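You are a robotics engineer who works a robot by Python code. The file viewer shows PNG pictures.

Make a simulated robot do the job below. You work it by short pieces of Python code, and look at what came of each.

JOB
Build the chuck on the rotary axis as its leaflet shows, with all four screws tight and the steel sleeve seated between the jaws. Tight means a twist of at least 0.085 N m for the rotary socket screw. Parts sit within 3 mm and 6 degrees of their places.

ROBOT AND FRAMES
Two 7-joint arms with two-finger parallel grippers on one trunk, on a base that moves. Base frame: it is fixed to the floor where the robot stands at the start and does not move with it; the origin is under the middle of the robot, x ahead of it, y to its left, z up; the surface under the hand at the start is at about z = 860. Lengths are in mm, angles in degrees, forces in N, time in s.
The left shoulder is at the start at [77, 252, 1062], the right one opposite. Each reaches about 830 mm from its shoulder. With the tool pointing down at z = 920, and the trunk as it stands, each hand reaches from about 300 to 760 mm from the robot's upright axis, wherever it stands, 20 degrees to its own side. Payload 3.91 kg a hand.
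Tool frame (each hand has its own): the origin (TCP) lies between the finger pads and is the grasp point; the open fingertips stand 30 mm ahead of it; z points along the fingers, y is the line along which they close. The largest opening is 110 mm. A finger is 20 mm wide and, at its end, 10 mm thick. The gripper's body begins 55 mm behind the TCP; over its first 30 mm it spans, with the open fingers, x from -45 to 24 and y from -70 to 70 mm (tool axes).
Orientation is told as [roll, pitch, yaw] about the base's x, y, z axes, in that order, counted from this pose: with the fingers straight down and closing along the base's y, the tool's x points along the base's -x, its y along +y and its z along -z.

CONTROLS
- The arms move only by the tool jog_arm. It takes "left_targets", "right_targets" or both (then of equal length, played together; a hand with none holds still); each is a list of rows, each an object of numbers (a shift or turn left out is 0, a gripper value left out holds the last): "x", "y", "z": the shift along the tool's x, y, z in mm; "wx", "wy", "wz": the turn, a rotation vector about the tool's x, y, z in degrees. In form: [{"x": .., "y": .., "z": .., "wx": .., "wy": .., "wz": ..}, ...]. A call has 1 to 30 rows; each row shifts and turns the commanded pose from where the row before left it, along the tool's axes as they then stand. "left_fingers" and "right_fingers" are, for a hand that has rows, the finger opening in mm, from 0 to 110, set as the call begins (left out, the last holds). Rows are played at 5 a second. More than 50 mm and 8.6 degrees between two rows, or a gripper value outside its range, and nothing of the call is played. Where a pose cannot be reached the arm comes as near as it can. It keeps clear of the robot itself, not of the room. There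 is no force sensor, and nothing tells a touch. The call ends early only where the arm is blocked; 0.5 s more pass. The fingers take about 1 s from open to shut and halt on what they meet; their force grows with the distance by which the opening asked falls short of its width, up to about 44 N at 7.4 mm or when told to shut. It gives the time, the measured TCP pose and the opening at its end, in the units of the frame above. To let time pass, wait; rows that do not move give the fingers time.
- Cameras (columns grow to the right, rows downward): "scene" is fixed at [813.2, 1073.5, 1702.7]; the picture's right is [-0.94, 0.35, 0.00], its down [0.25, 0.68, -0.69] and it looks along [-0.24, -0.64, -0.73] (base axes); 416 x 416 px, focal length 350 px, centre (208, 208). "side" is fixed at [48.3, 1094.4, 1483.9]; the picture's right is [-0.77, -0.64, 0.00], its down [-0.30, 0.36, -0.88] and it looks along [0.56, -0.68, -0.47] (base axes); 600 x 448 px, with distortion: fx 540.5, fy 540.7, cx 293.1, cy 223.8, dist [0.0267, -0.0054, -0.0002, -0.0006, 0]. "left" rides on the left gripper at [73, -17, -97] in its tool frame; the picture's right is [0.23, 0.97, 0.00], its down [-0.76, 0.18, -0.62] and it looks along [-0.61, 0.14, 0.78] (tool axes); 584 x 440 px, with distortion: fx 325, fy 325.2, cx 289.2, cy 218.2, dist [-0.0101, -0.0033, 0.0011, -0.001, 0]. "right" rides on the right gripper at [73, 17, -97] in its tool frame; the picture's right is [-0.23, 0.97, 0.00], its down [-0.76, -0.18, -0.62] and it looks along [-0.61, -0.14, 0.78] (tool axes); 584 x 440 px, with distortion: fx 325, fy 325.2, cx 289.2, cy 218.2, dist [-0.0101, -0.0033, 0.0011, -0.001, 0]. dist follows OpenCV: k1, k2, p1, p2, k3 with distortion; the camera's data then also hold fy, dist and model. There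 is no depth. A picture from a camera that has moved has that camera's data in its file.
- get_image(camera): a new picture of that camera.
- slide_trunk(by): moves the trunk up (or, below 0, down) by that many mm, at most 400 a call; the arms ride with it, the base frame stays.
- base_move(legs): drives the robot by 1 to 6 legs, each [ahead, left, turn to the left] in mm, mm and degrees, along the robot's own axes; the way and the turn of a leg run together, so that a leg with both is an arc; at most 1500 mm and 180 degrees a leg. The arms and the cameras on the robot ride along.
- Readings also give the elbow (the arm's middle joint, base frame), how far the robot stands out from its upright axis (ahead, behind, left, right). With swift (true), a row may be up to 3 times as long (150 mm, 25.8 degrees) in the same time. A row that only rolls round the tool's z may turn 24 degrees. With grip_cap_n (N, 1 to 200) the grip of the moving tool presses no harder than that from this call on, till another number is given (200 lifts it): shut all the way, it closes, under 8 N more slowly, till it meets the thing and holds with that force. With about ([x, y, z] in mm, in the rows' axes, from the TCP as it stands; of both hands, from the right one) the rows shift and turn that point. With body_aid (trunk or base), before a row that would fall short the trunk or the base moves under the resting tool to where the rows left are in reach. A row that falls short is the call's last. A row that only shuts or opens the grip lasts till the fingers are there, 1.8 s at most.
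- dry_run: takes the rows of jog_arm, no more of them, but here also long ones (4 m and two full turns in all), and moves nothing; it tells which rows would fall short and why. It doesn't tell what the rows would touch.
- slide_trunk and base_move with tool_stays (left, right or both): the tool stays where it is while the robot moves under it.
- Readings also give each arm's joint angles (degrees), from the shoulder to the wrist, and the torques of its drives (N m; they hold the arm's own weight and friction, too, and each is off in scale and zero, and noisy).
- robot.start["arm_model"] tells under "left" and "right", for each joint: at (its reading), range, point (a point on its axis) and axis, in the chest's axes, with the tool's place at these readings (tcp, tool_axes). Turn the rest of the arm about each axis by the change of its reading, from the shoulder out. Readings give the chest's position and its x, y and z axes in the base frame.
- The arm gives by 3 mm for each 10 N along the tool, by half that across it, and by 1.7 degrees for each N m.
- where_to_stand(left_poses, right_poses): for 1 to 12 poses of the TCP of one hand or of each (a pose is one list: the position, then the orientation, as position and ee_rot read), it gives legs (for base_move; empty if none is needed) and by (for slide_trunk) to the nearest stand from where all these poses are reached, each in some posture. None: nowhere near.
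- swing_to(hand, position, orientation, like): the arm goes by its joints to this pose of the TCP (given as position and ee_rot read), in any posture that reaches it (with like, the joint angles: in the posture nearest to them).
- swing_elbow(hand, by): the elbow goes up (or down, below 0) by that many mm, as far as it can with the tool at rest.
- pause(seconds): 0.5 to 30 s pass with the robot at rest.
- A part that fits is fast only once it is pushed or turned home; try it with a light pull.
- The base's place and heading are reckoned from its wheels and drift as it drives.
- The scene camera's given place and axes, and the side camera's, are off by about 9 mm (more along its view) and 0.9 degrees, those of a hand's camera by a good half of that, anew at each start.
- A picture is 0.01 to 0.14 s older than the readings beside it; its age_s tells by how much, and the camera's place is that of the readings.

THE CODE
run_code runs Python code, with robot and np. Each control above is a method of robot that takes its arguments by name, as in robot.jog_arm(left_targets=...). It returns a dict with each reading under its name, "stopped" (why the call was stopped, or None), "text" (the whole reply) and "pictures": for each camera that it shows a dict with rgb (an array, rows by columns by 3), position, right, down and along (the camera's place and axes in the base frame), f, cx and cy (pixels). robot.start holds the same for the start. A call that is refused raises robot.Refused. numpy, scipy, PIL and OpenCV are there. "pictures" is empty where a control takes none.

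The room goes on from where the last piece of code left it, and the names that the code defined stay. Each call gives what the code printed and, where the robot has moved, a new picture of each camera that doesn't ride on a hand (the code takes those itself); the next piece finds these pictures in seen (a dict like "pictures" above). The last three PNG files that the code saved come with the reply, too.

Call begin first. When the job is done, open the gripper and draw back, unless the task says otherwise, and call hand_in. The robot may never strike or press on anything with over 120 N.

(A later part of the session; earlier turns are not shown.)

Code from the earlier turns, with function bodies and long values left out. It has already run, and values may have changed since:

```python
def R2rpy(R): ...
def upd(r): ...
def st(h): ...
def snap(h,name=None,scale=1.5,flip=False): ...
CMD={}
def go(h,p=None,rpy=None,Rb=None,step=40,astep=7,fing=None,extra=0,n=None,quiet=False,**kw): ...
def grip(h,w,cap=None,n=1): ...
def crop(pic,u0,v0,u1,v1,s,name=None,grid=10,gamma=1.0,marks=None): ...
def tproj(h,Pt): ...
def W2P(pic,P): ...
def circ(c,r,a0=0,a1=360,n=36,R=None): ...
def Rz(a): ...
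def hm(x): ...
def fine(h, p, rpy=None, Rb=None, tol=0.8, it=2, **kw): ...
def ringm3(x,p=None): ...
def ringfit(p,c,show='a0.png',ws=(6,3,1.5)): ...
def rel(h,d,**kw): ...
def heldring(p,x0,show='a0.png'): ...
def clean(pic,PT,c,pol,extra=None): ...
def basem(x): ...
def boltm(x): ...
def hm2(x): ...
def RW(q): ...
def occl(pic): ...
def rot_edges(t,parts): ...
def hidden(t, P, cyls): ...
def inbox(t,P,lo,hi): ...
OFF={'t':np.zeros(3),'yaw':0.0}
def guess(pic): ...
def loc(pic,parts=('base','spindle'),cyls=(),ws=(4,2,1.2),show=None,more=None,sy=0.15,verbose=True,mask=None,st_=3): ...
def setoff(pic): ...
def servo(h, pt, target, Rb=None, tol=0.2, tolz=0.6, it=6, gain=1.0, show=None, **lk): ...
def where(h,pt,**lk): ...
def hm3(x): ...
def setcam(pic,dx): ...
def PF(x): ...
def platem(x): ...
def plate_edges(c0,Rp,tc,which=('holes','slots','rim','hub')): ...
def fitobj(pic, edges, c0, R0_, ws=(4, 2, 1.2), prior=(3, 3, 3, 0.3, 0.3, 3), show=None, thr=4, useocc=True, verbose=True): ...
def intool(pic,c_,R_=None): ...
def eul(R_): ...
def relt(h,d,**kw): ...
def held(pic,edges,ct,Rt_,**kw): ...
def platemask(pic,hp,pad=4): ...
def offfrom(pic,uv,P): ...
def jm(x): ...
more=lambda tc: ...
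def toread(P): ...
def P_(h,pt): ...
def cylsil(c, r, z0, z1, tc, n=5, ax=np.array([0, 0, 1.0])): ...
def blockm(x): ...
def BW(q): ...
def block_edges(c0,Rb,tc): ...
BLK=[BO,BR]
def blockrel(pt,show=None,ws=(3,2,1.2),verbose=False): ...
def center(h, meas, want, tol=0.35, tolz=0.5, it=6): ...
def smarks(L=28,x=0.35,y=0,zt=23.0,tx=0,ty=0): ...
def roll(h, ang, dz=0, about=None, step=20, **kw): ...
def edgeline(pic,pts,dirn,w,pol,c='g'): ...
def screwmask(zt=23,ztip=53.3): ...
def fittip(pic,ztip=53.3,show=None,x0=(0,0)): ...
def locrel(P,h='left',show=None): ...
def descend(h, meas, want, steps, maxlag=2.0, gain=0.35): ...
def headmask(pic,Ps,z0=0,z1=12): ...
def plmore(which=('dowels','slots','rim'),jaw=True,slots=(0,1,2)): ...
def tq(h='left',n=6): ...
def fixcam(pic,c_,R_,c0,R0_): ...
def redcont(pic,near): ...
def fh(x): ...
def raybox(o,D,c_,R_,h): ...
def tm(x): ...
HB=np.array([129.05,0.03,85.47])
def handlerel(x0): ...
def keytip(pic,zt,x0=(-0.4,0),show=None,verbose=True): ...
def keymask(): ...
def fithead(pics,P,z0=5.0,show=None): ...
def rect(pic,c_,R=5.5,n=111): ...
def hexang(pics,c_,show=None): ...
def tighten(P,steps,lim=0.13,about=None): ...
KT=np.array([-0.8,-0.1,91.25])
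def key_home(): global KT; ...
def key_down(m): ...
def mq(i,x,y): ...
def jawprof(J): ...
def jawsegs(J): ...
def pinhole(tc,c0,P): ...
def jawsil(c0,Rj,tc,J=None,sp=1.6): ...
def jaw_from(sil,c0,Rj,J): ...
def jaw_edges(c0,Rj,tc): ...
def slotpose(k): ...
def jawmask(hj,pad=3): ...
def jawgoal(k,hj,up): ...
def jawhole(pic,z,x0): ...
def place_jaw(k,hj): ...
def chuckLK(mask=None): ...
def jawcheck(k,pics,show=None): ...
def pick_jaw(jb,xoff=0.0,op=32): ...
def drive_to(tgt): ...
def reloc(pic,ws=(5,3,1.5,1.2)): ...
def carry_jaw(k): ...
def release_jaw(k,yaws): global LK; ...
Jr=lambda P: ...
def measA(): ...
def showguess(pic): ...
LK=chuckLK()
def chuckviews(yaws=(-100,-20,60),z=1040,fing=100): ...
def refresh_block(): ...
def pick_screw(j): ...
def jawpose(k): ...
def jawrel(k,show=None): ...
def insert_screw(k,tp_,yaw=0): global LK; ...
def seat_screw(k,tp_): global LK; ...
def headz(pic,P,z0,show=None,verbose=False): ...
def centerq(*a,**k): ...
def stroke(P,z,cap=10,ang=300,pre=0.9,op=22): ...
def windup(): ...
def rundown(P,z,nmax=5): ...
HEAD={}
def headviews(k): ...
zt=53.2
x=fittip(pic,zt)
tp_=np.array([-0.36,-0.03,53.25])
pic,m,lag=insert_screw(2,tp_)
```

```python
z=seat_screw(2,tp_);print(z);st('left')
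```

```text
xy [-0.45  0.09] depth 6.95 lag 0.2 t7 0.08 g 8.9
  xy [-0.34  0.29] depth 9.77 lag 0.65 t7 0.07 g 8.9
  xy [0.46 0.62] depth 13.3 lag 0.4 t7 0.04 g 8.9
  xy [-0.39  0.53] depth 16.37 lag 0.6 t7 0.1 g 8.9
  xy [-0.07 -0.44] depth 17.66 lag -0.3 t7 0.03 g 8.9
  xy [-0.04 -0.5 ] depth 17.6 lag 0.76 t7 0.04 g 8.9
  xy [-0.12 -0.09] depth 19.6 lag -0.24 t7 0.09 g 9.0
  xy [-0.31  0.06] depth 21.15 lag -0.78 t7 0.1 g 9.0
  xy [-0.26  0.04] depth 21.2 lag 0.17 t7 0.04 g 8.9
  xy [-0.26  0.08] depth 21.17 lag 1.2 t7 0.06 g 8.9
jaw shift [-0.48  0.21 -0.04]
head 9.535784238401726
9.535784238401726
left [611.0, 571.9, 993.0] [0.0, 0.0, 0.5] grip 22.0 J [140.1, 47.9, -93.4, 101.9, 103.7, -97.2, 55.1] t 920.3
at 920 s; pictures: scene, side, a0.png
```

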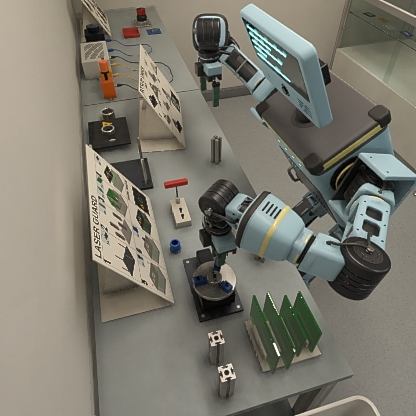

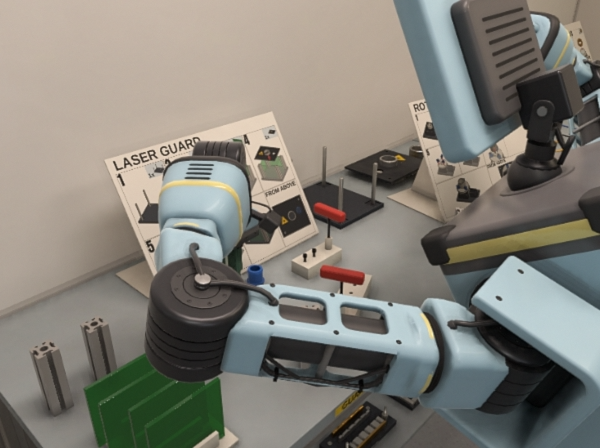

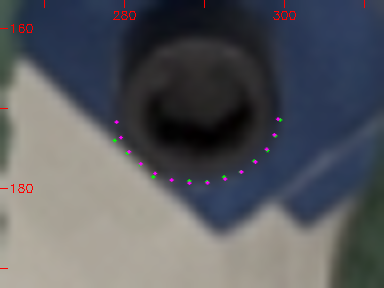

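```python
A=slotpose(2)[0]+[0,0,-0.15]
windup()
z=rundown(A,9.55,nmax=6);print(z);st('left')
```

```text
J7 157.0
start [-0.14 -0.24 34.61] g [9.0, 8.9, 8.9, 8.8, 8.8, 8.8] end [ 0.34  0.22 33.13] z 8.32 8.71 J7 157.3
start [-0.26 -0.49 33.74] g [8.6, 8.6, 8.6, 8.5, 8.5, 8.5] end [ 0.59  0.25 32.66] z 7.71 7.77 J7 157.0
start [ 0.21  0.01 33.23] g [8.6, 8.6, 8.6, 8.6, 8.6, 8.6] end [ 0.33  0.23 31.94] z 6.88 6.94 J7 156.5
start [ 0.32 -0.1  32.15] g [8.6, 8.6, 8.6, 8.6, 8.6, 8.6] end [ 0.49  0.25 31.82] z 6.08 6.14 J7 156.6
start [ 0.35  0.62 32.95] g [8.4, 8.4, 8.4, 8.4, 8.7, 8.7] end [-0.07  0.04 31.31] z 5.57 5.18 J7 156.4
start [ 0.51 -0.28 32.6 ] g [8.0, 8.0, 7.9, 8.2, 8.9, 9.0] end [ 1.03  0.19 32.25] z 5.47 5.59 J7 157.3
5.530994402173192
left [610.0, 571.3, 989.0] [-0.2, -0.2, 103.5] grip 21.3 J [145.8, 47.6, -101.5, 102.3, 106.6, -92.8, 157.3] t 1004.4
at 1004 s; pictures: scene, side, a0.png
```

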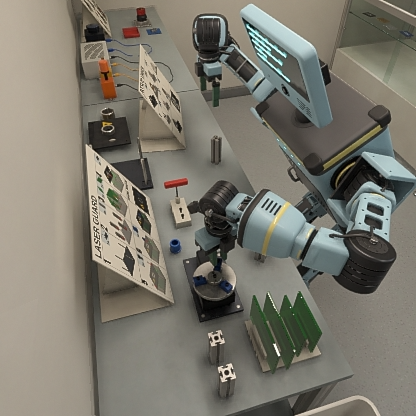

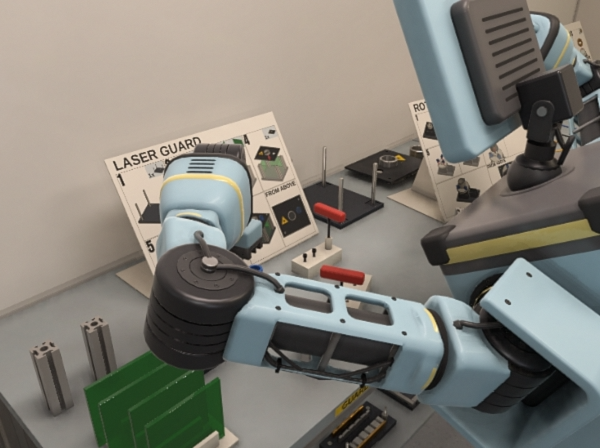

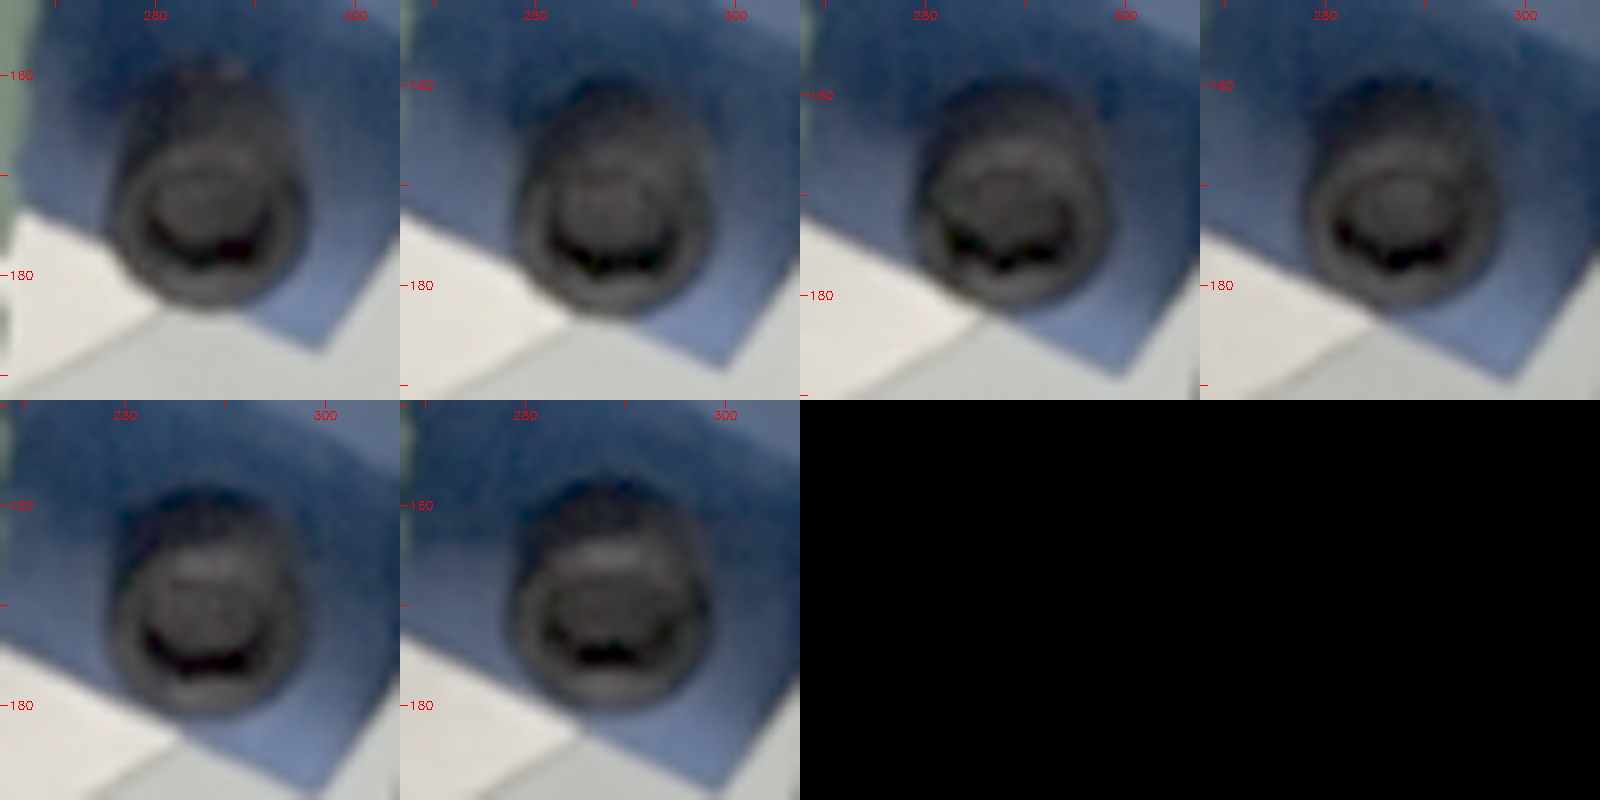

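```python
headviews(2);print(HEAD[2][:2]);st('left')
print(HB,BLK,HEAD[0][:2],HEAD[1][:2],KT,OFF)
```

```text
fit [605.46 570.64   5.34] n 66 med 0.12 inl 0.97
off axis [ 0.07 -0.11  5.64]
[(np.float64(28.7), np.float64(1.8)), (np.float64(29.5), np.float64(1.16)), (np.float64(29.0), np.float64(0.29))] [29.3, 24.0, 25.3, 32.0, 32.4, 27.3]
fit [-0.49  0.27 -0.36  0.16 -0.01 -0.1 ] n 319 med 0.08 inl 0.96
[103.8, 53.4, 3.5, -46.4, -96.3, -146.4]
(array([605.46, 570.64, 961.14]), np.float64(28.7))
left [609.8, 572.4, 992.7] [0.0, 0.0, -46.6] grip 59.1 J [136.4, 48.0, -88.5, 102.2, 101.8, -99.9, 8.9] t 1011.9
[129.05   0.03  85.47] [array([518.06, 312.28, 888.47]), array([[-0.33, -0.94,  0.  ],
       [ 0.94, -0.33,  0.  ],
       [ 0.  ,  0.  ,  1.  ]])] (array([672.43, 602.82, 961.29]), np.float64(36.8)) (array([611.21, 644.59, 961.17]), np.float64(55.2)) [-0.9  -0.13 91.25] {'t': array([-5.71, -1.35,  0.4 ]), 'yaw': np.float64(0.28208980728348243)}
at 1012 s; pictures: scene, side, a1.png
```

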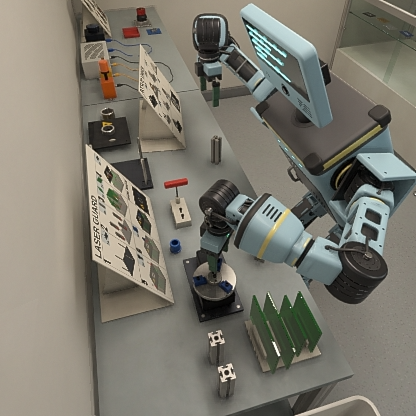

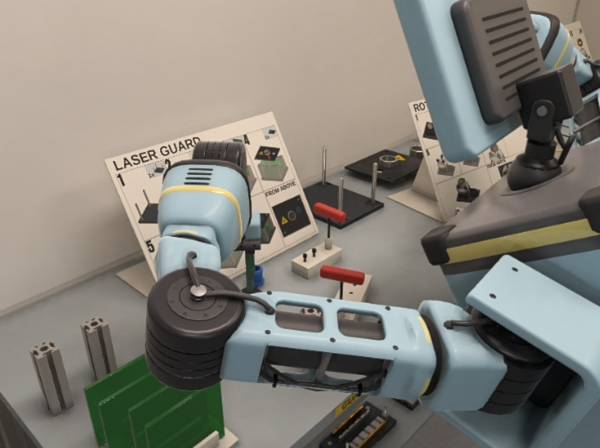

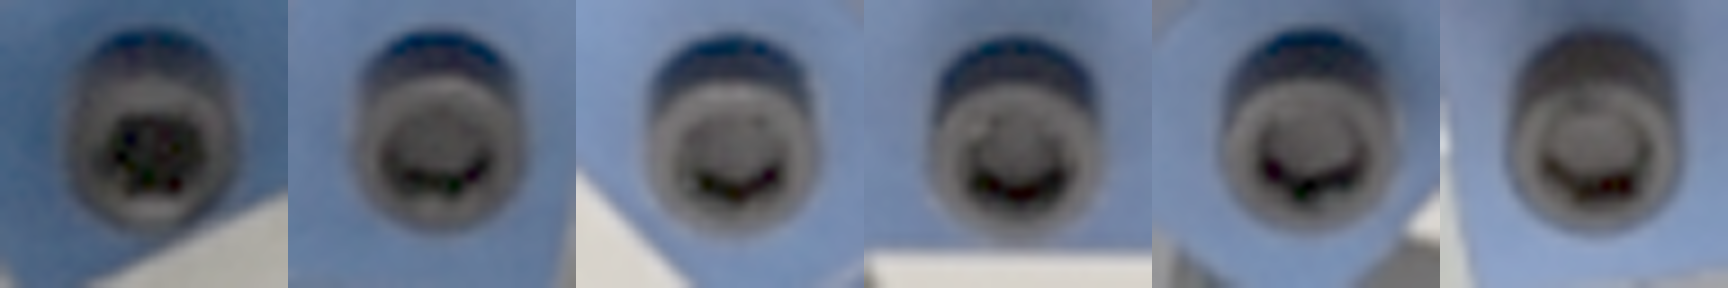

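```python
go('left',[CMD['left'][0][0],CMD['left'][0][1],1065],quiet=True,step=25,fing=40,grip_cap_n=40)
P=BLK[0]+BLK[1]@HB;print(P)
go('left',[P[0],P[1],1065],[0,0,18.95],quiet=True,step=30)
go('left',[P[0],P[1],1035],[0,0,18.95],quiet=True,step=20)
pic=refresh_block()
pic,m=blockrel(HB,show='a0.png',verbose=True);print(m)
P=BLK[0]+BLK[1]@HB
def hb(P,yaw=18.95):
    return [P+Rz(yaw)@np.array([sx*40,sy*10,10]) for sx in(-1,1) for sy in(-1,1)]+[P+[0,0,10]]
crop(pic,130,40,450,300,3,'a1.png',marks=W2P(pic,np.array(hb(P))))
```

```text
[475.76 434.2  973.94]
fit [ 0.83  1.36 -0.28  0.02 -0.   -0.02] n 88 med 0.12 inl 1.0
[518.89 313.64 888.2 ] [ -0.01  -0.02 109.1 ]
fit [ 0.04 -0.03 -0.12  0.15 -0.01  0.03] n 88 med 0.08 inl 1.0
[-0.68  3.77 62.72]
at 1016 s; pictures: scene, side, a0.png, a1.png
```

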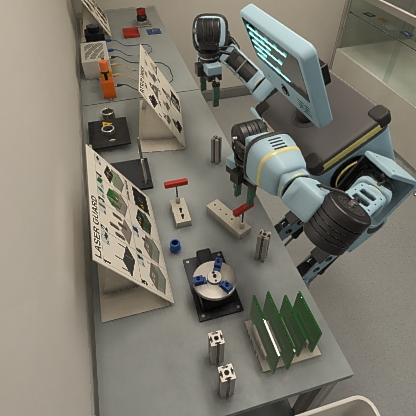

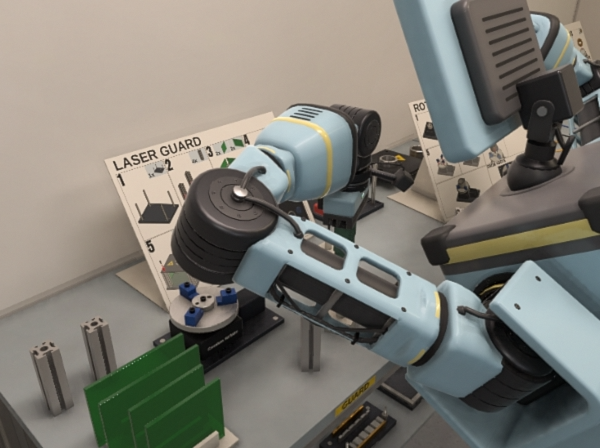

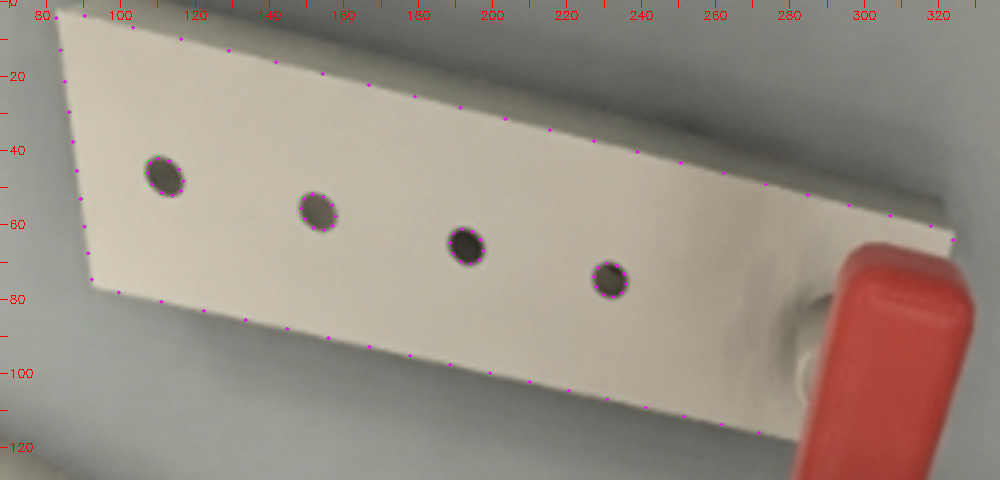

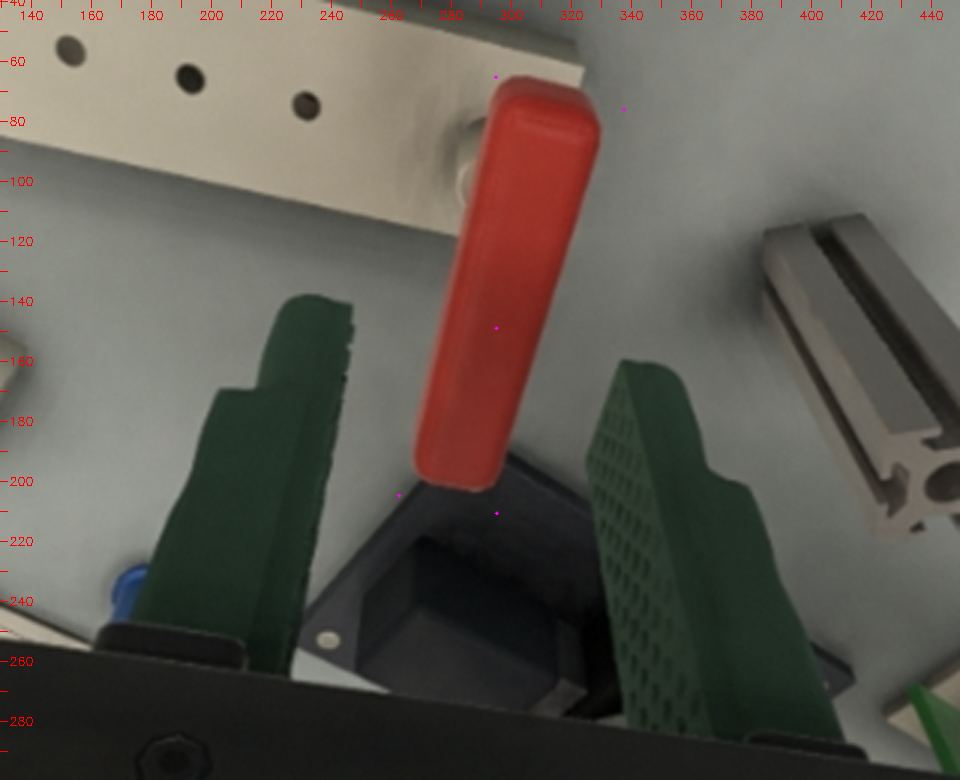

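```python
pic,m=center('left',lambda:blockrel(HB),[0,0,20],tol=0.6,tolz=1.2,it=4)
pic,m=center('left',lambda:blockrel(HB),[0,0,-18],tol=0.45,tolz=0.8,it=5)
m_pre=m.copy()
g=grip('left',0,cap=40);pic,m=blockrel(HB);print(g,m)
rel('left',[0,0,20],step=3,quiet=True)
rel('left',[0,0,45],step=6,quiet=True)
pic=snap('left','a1.png',scale=2);st('left')
zt=(m[2] if abs(m[2]-m_pre[2])<1.5 else m_pre[2])+110
x=keytip(pic,zt,show='a0.png');print(x,zt)
```

```text
m [-0.67  3.77 62.73]
  m [ 0.09 -0.91 20.  ]
  m [-0.62 -0.4  19.63]
  m [-0.46  1.07 20.61]
  m [-0.46  1.07 20.63]
  m [  0.04  -0.12 -17.3 ]
17.0 [  0.07  -0.24 -17.48]
left [475.1, 434.8, 1019.3] [0.0, -0.2, 19.4] grip 17.0 J [149.6, 34.7, -91.9, 122.6, 116.3, -89.6, 107.2] t 1023.9
fit [-0.5   0.13  2.52  0.1 ] n 22 med 0.11 inl 1.0
[-0.5   0.13  2.52  0.1 ] 92.52040010736405
at 1024 s; pictures: scene, side, a1.png, a0.png
```

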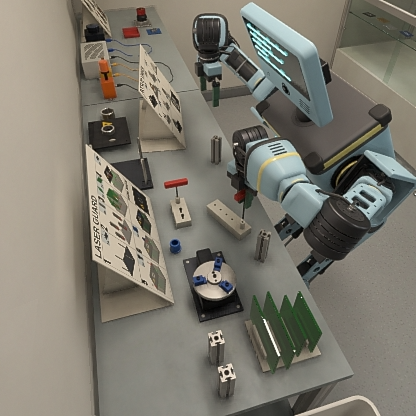

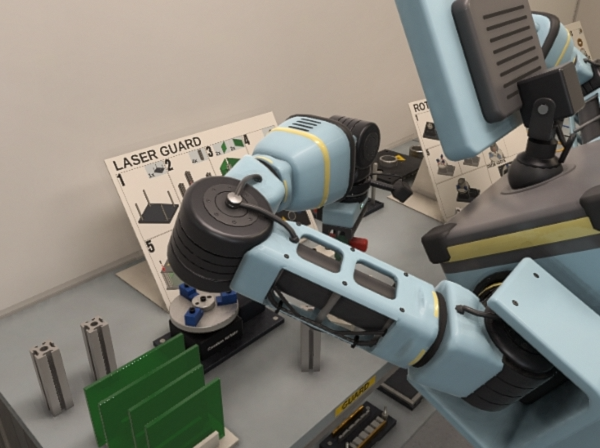

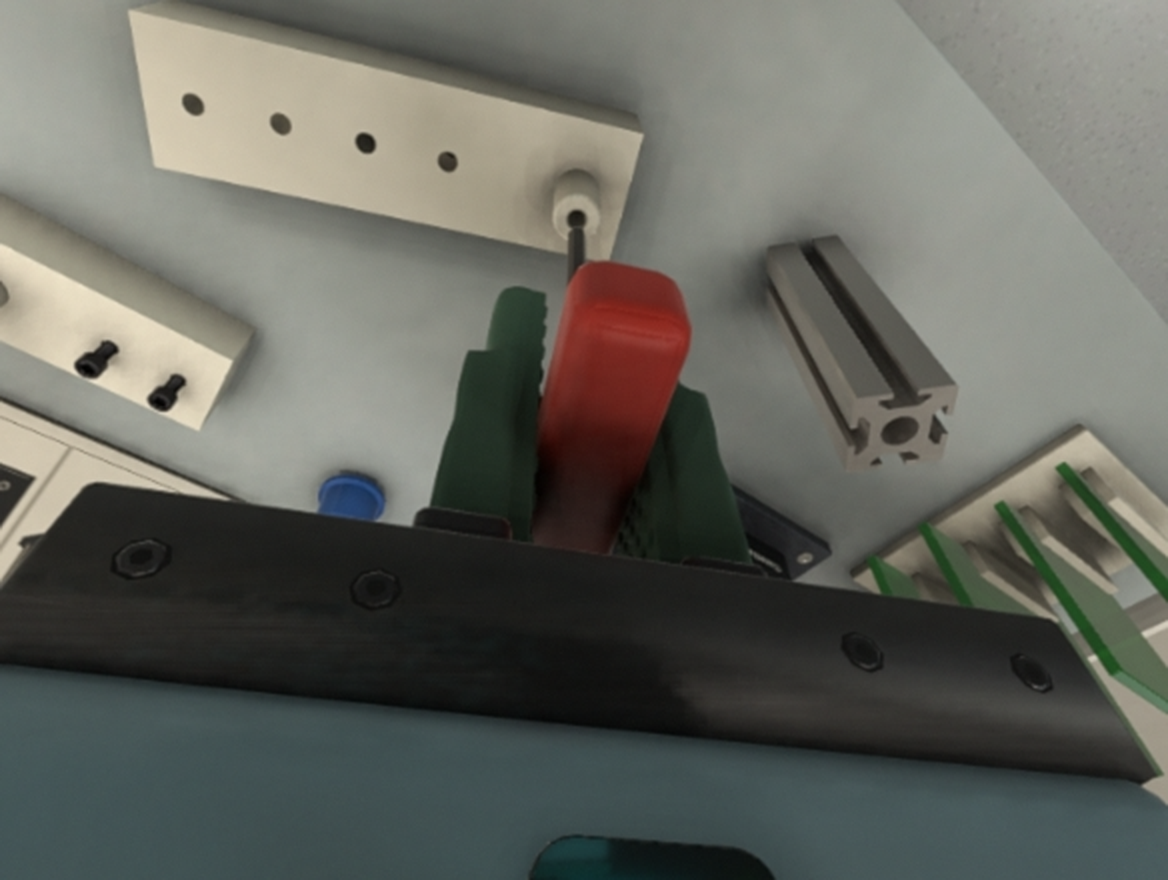

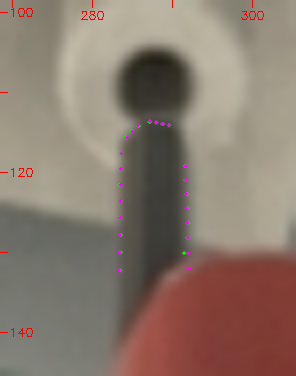

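```python
KT=np.array([x[0],x[1],zt])
def key_to(k,yaw_true):
    global LK,KT
    LK=chuckLK(keymask());c_=HEAD[k][0];y_=yaw_true-OFF['yaw']
    go('left',[CMD['left'][0][0],CMD['left'][0][1],max(1080,CMD['left'][0][2])],quiet=True,step=20)
    p=toread(c_+[0,0,KT[2]])
    go('left',[p[0],p[1],max(1080,CMD['left'][0][2])],[0,0,y_],quiet=True,step=30)
    go('left',p+[0,0,10],[0,0,y_],step=15)
    pic,m=locrel(c_);x=keytip(pic,KT[2],x0=KT[:2]);print('tip',x)
    e=R2rpy(pic['true'][1]);print('true rpy',e)
    pic,m=center('left',lambda:locrel(c_),KT+[0,0,2.5],tol=.25,it=8)
    print('true rpy',R2rpy(pic['true'][1]))
    crop(pic,262,90,316,140,12,'a0.png',gamma=0.55)
    return pic,m
go('left',[CMD['left'][0][0],CMD['left'][0][1],1100],quiet=True,step=20)
go('left',[540,480,1110],[0,0,40],quiet=True)
pic,m=key_to(0,66.8)
```

```text
left [ 677.   604.1 1065. ] [0.2, 0.2, 67.0] err [-1.14  0.17  1.59] [-0.1   0.26  0.48] g 17.0 J [ 150   40 -101   78  109 -101  105] elb [ 424  765 1184]
fit [-0.69  0.09  2.43  0.17] n 18 med 0.06 inl 0.94
tip [-0.69  0.09  2.43  0.17]
true rpy [ 0.29  0.14 67.36]
  m [ -1.55  -2.04 103.86]
  m [-0.89  0.82 95.42]
  m [-0.82  0.68 95.39]
  m [-0.12  0.02 95.86]
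  m [-0.21  0.16 95.35]
  m [-0.31  0.16 94.24]
  m [-0.42  0.19 94.51]
  m [-0.45  0.29 94.6 ]
true rpy [ 0.25  0.17 67.15]
at 1033 s; pictures: scene, side, a0.png
```

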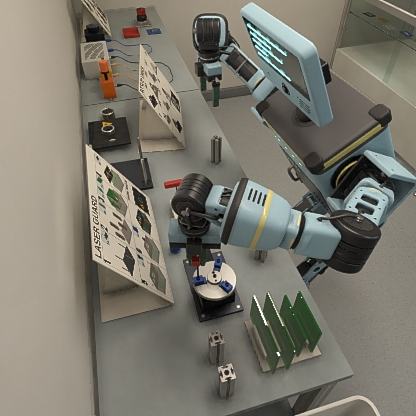

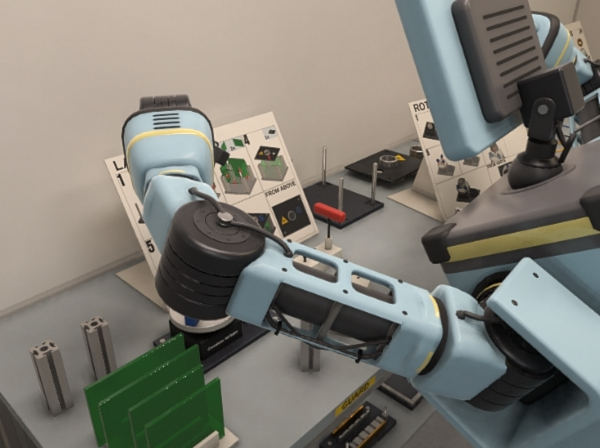

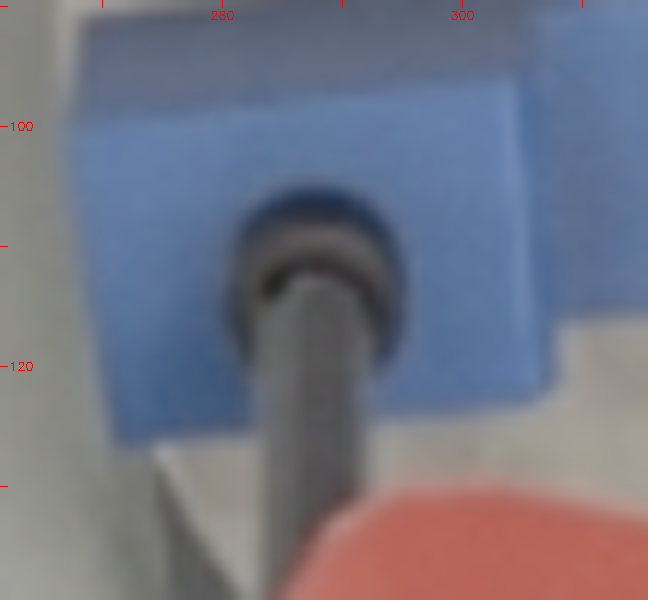

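```python
KT[:2]=[-0.58,0.11]
c_=HEAD[0][0]
pic,m,lag=descend('left',lambda:locrel(c_),KT,[1]*8,maxlag=1.6)
crop(pic,262,90,316,140,12,'a0.png',gamma=0.55)
T0=tq(n=12);print(T0)
```

```text
xy [0.15 0.14] depth -2.1 lag 0.97 t7 0.05 g 17.0
  xy [0.16 0.17] depth -0.67 lag 0.54 t7 0.05 g 17.0
  xy [0.09 0.13] depth 0.39 lag 0.48 t7 0.04 g 17.0
  xy [0.3  0.12] depth 1.51 lag 0.36 t7 0.11 g 17.0
  xy [0.32 0.17] depth 2.81 lag 0.06 t7 0.04 g 17.0
  xy [0.23 0.17] depth 3.41 lag 0.46 t7 0.1 g 17.0
  xy [0.26 0.19] depth 3.2 lag 1.67 t7 -0.03 g 17.0
0.068
at 1043 s; pictures: scene, side, a0.png
```

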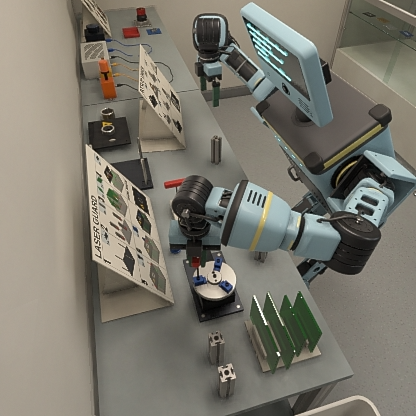

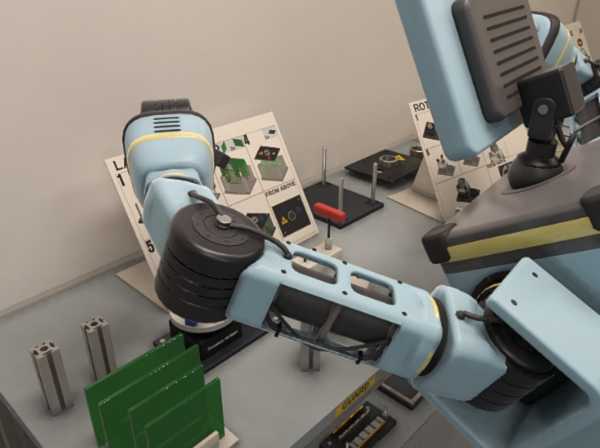

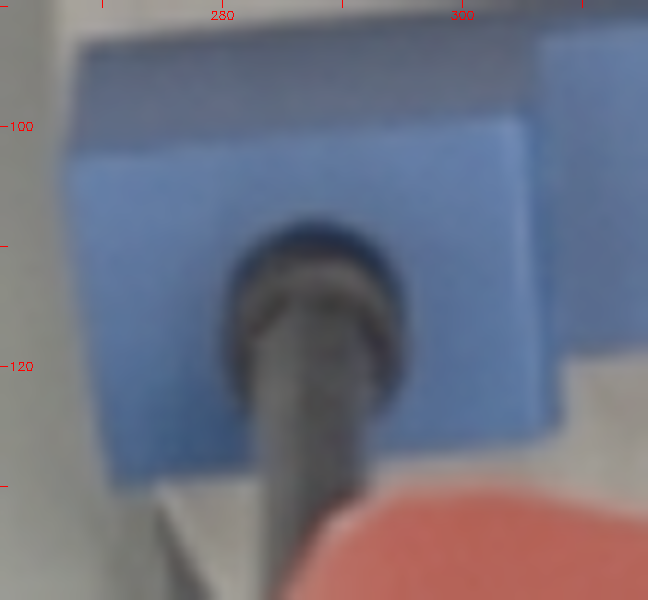

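```python
pic,t=tighten(c_,[6]*3+[5]*14,lim=0.14)
crop(pic,262,90,316,140,12,'a0.png',gamma=0.55)
```

```text
6 torque 0.019 xy [0.42 0.17] depth 3.4 yaw 61.1 g 17.0
12 torque -0.061 xy [0.46 0.09] depth 3.56 yaw 55.1 g 17.0
18 torque -0.07 xy [0.4  0.09] depth 3.63 yaw 49.2 g 17.0
23 torque -0.068 xy [0.42 0.1 ] depth 3.69 yaw 44.5 g 17.0
28 torque -0.053 xy [0.4  0.15] depth 3.64 yaw 39.4 g 17.0
33 torque -0.075 xy [0.43 0.19] depth 3.62 yaw 34.3 g 17.0
38 torque -0.078 xy [0.46 0.07] depth 3.69 yaw 29.5 g 17.0
43 torque -0.095 xy [0.5  0.05] depth 3.81 yaw 24.3 g 17.0
48 torque -0.083 xy [0.45 0.09] depth 3.75 yaw 19.5 g 17.0
53 torque -0.053 xy [0.54 0.07] depth 3.79 yaw 14.5 g 17.0
58 torque -0.095 xy [0.46 0.12] depth 3.75 yaw 9.4 g 17.0
63 torque -0.073 xy [0.46 0.11] depth 3.81 yaw 4.3 g 17.0
68 torque -0.123 xy [ 0.43 -0.01] depth 3.85 yaw -0.5 g 17.0
73 torque -0.093 xy [ 0.47 -0.16] depth 3.9 yaw -5.4 g 17.0
78 torque -0.131 xy [ 0.44 -0.11] depth 4.11 yaw -10.5 g 17.0
83 torque -0.147 xy [ 0.44 -0.16] depth 4.16 yaw -15.6 g 17.0
at 1113 s; pictures: scene, side, a0.png
```

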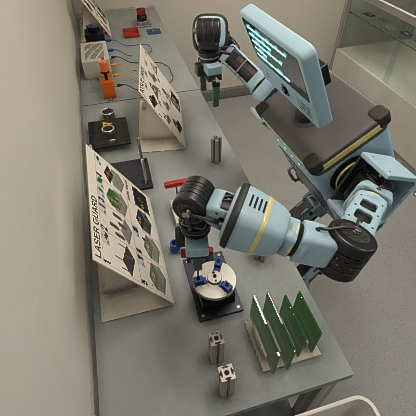

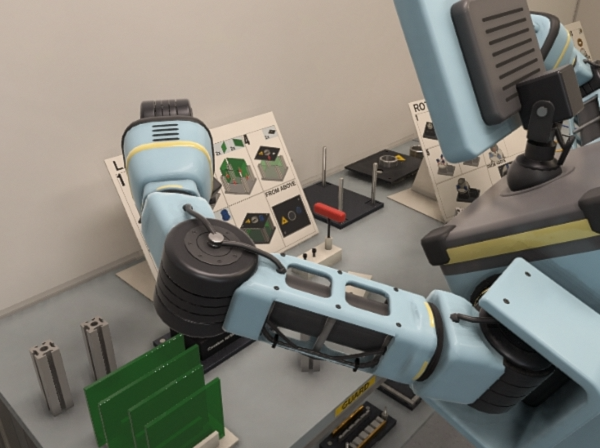

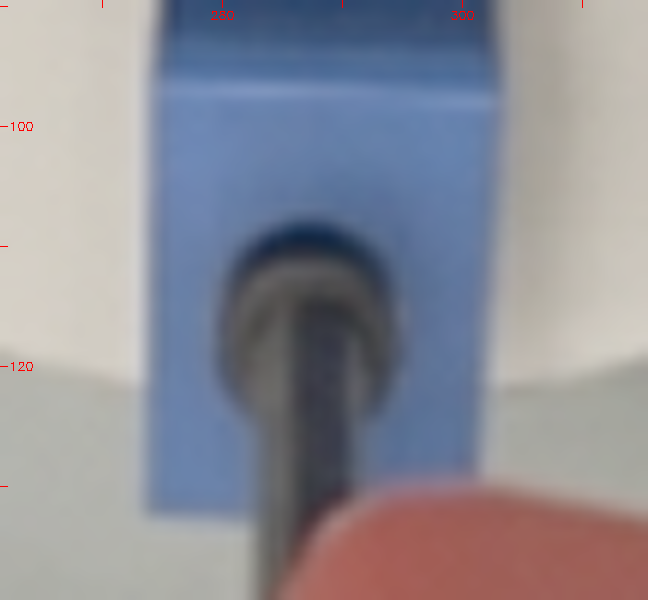

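```python
pic,t=tighten(c_,[3,3],lim=0.17)
roll('left',-5,about=KT);print('relaxed',tq(n=6)-T0)
relt('left',[0,0,-10],step=2,quiet=True);pic,m=locrel(c_);print(m-KT,tq(n=8))
crop(pic,262,90,316,140,12,'a0.png',gamma=0.55)
```

```text
3 torque -0.078 xy [ 0.51 -0.15] depth 4.3 yaw -18.6 g 17.0
6 torque -0.062 xy [ 0.42 -0.23] depth 4.09 yaw -21.6 g 17.0
relaxed -0.02500000000000001
[ 0.23 -0.73  4.3 ] 0.045
at 1132 s; pictures: scene, side, a0.png
```

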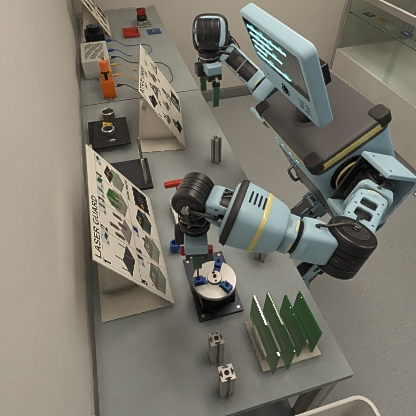

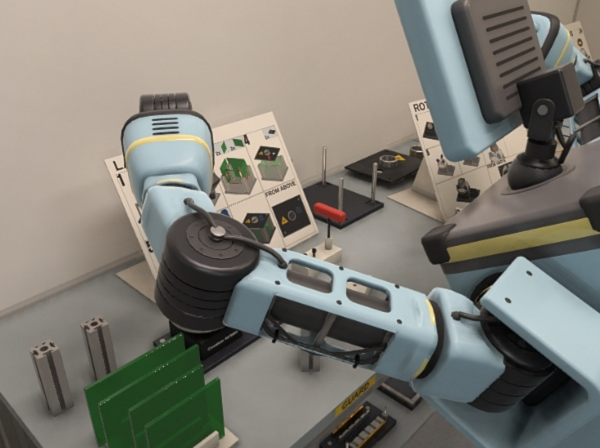

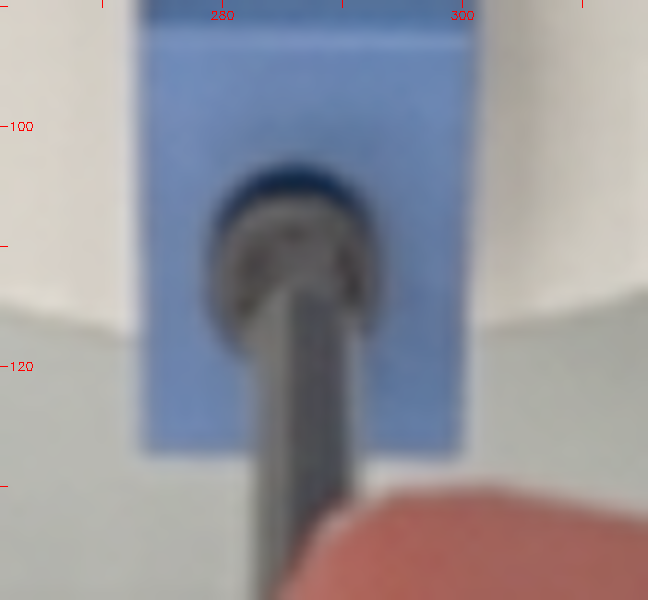

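```python
roll('left',-3,about=KT)
pic,m=center('left',lambda:locrel(c_),KT+[0.3,0,2.0],tol=.25,it=6)
pic,m,lag=descend('left',lambda:locrel(c_),KT+[0.3,0,0],[1]*8,maxlag=1.3)
T0=tq(n=20);print('T0',T0)
def creep(steps,n=3,lim=0.2):
    tot=0;out=[]
    for a_ in steps:
        r=roll('left',a_,about=KT);tot+=a_
        v=[r['left_joint torques'][6]]+[upd(robot.pause(seconds=0.5))['left_joint torques'][6] for i in range(n)]
        out.append((round(tot,1),round(float(np.mean(v))-T0,3)))
        if len(out)>1 and -(out[-1][1]+out[-2][1])/2>lim: break
    print(out);return out
o=creep([3,2,1,1]+[0.5]*14)
pic,m=locrel(c_);print(m-KT,R2rpy(pic['true'][1]))
```

```text
m [-0.2  -0.7  96.35]
  m [-0.46  0.45 95.48]
  m [-0.42  0.39 95.53]
  m [-0.42  0.31 95.54]
  m [-0.4   0.38 94.34]
  m [-0.38  0.35 94.31]
  xy [-0.1   0.17] depth -1.75 lag 0.97 t7 0.04 g 17.0
  xy [-0.02  0.28] depth 0.0 lag 0.22 t7 0.09 g 17.0
  xy [ 0.07 -0.63] depth -0.09 lag 1.32 t7 0.04 g 17.0
T0 0.072
[(3, 0.001), (5, -0.014), (6, -0.007), (7, -0.022), (7.5, -0.022), (8.0, 0.018), (8.5, -0.007), (9.0, -0.022), (9.5, 0.001), (10.0, -0.029), (10.5, -0.004), (11.0, -0.007), (11.5, -0.014), (12.0, -0.022), (12.5, -0.017), (13.0, 0.001), (13.5, 0.001), (14.0, 0.001)]
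[ 0.03  0.21 -0.83] [  0.01   0.11 -27.48]
at 1180 s; pictures: scene, side
```

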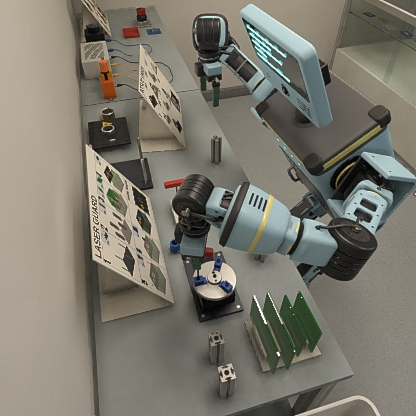

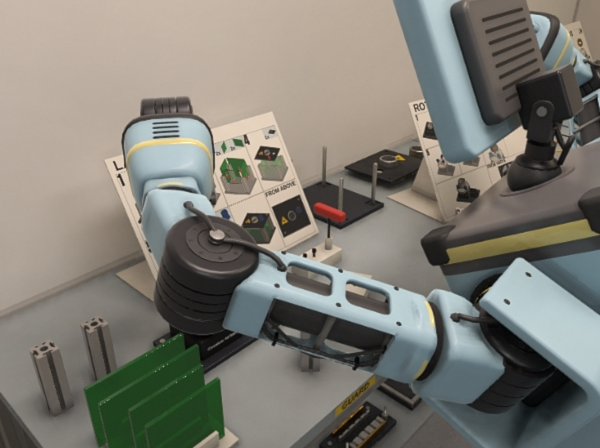

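```python
relt('left',[0,0,-3.5],step=2,quiet=True)
roll('left',-14,about=KT)
pic,m=center('left',lambda:locrel(c_),KT+[0.2,0,1.5],tol=.25,it=6);print(R2rpy(pic['true'][1]))
def key_in(c_,want,n=8):
    for i in range(n):
        pic,m=locrel(c_);d=KT[2]-m[2]
        if i==0: d0=d;tot=0
        lag=tot-(d-d0);print('  xy',(m-want)[:2],'depth',round(d,2),'lag',round(lag,2))
        if lag>2.0 or (d>2.7 and lag>1.2): break
        e=(m-want)*0.3
        relt('left',[e[0],e[1],1.0],quiet=True);tot+=1
    return pic,d
pic,d=key_in(c_,KT+[0.2,0,0],n=10)
crop(pic,262,90,316,140,12,'a0.png',gamma=0.55)
```

```text
m [-0.4  -0.16 95.98]
  m [-0.32 -0.04 93.63]
[ -0.01   0.08 -13.94]
  xy [ 0.06 -0.17] depth -1.12 lag 0.0
  xy [-0.01 -0.13] depth 0.05 lag -0.16
  xy [-0.03 -0.12] depth 1.2 lag -0.32
  xy [ 0.12 -0.38] depth 1.6 lag 0.28
  xy [ 0.14 -0.15] depth 2.9 lag -0.02
  xy [ 0.06 -0.15] depth 4.04 lag -0.16
  xy [ 0.06 -0.15] depth 4.02 lag 0.87
  xy [ 0.1  -0.16] depth 4.12 lag 1.77
at 1185 s; pictures: scene, side, a0.png
```

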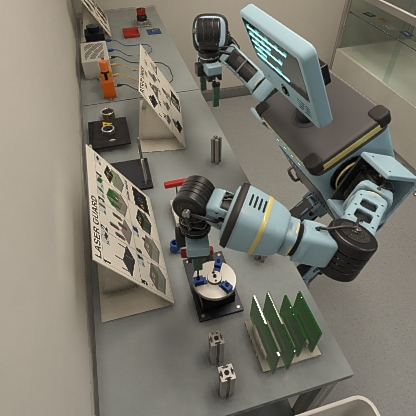

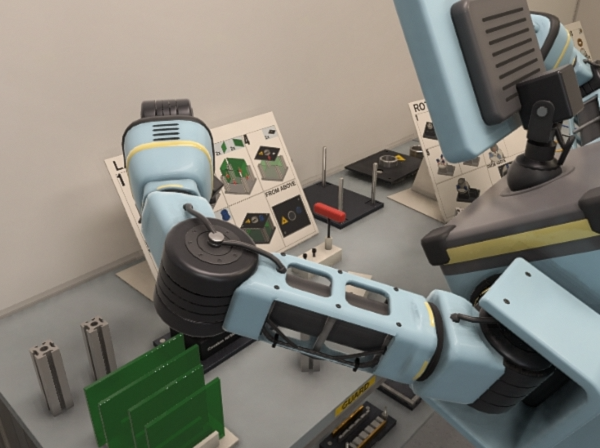

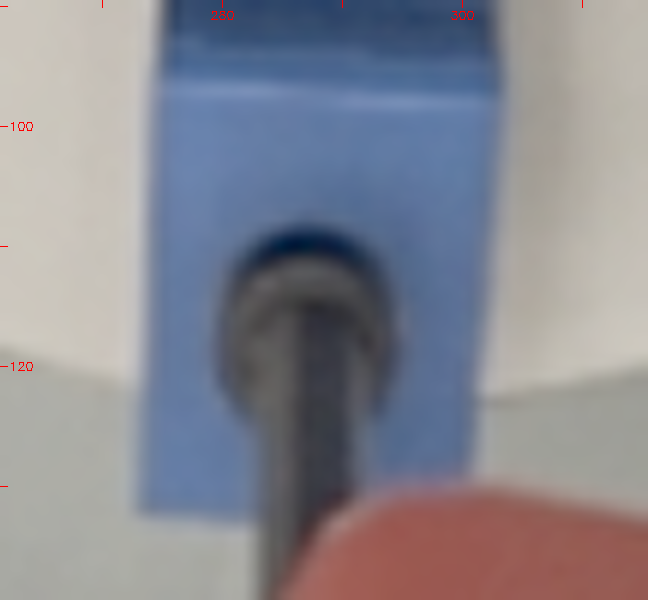

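```python
T0=tq(n=20);print('T0',T0)
o=creep([3,2,1,1]+[0.5]*14,lim=0.18)
pic,m=locrel(c_);print(m-KT,R2rpy(pic['true'][1]))
```

```text
T0 0.063
[(3, -0.005), (5, -0.013), (6, -0.011), (7, -0.048), (7.5, -0.083), (8.0, -0.111), (8.5, -0.126), (9.0, -0.145), (9.5, -0.146), (10.0, -0.09), (10.5, -0.023), (11.0, -0.088), (11.5, -0.058), (12.0, -0.081), (12.5, -0.098), (13.0, -0.116), (13.5, -0.09), (14.0, -0.038)]
[ 0.23  0.16 -4.12] [  0.42   0.1  -27.38]
at 1231 s; pictures: scene, side
```

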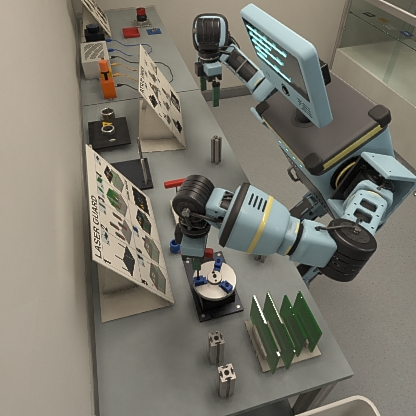

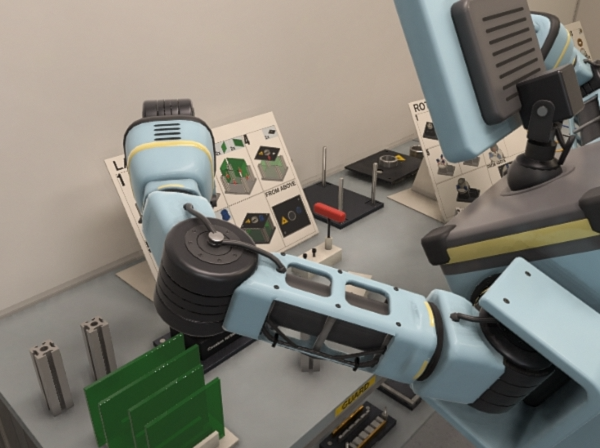

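```python
roll('left',-1,about=KT)
o=creep([0.5]*3+[0.35]*10,lim=0.118)
pic,m=locrel(c_);print(m-KT,R2rpy(pic['true'][1]))
```

```text
[(0.5, -0.035), (1.0, -0.068), (1.5, -0.088), (1.9, -0.098), (2.2, -0.066), (2.6, -0.093), (2.9, -0.113), (3.3, -0.091), (3.6, -0.083), (4.0, -0.051), (4.3, -0.101), (4.7, -0.163)]
[ 0.24  0.3  -4.2 ] [  0.11  -0.05 -30.93]
at 1254 s; pictures: scene, side
```

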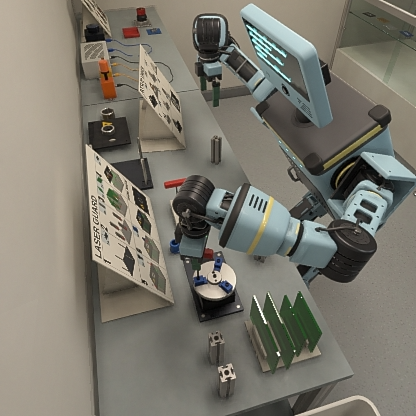

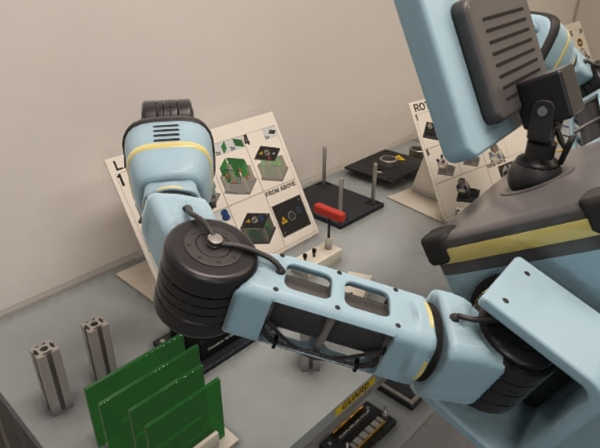

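```python
print('held',tq(n=12)-T0)
roll('left',-7,about=KT);print('relaxed',tq(n=6)-T0)
relt('left',[0,0,-10],step=2,quiet=True)
c_=HEAD[1][0]
pic,m=key_to(1,85.2)
pic,d=key_in(c_,KT+[0.1,0,0],n=11)
crop(pic,262,90,316,140,12,'a1.png',gamma=0.55)
```

```text
held -0.121
relaxed -0.020000000000000004
left [ 616.6  645.6 1065. ] [-0.1, -0.1, 85.6] err [-0.52 -0.4   1.71] [ 0.09 -0.11  0.68] g 17.0 J [ 156   52 -104   93  111 -101  126] elb [ 372  821 1182]
fit [-2.52  0.36  2.48 -0.  ] n 17 med 0.18 inl 0.94
tip [-2.52  0.36  2.48 -0.  ]
true rpy [-0.    0.09 85.95]
  m [ -0.6   -0.66 103.19]
  m [-0.87 -0.59 94.9 ]
  m [-0.95  0.35 95.07]
  m [-0.9   0.38 94.99]
  m [-0.67 -0.45 95.96]
  m [-0.92  0.34 95.85]
  m [-0.94  0.38 95.9 ]
  m [-0.05 -0.05 95.67]
true rpy [-0.03 -0.03 85.95]
  xy [ 0.43 -0.16] depth -3.14 lag 0.0
  xy [0.16 0.08] depth -1.8 lag -0.33
  xy [-0.78 -0.17] depth -0.62 lag -0.52
  xy [0.16 0.18] depth -0.45 lag 0.31
  xy [0.27 0.23] depth 1.62 lag -0.76
  xy [0.06 0.14] depth 2.12 lag -0.26
  xy [0.03 0.21] depth 3.57 lag -0.71
  xy [0.07 0.24] depth 3.7 lag 0.16
  xy [0.06 0.23] depth 4.26 lag 0.61
  xy [0.01 0.21] depth 4.17 lag 1.69
at 1278 s; pictures: scene, side, a0.png, a1.png
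```

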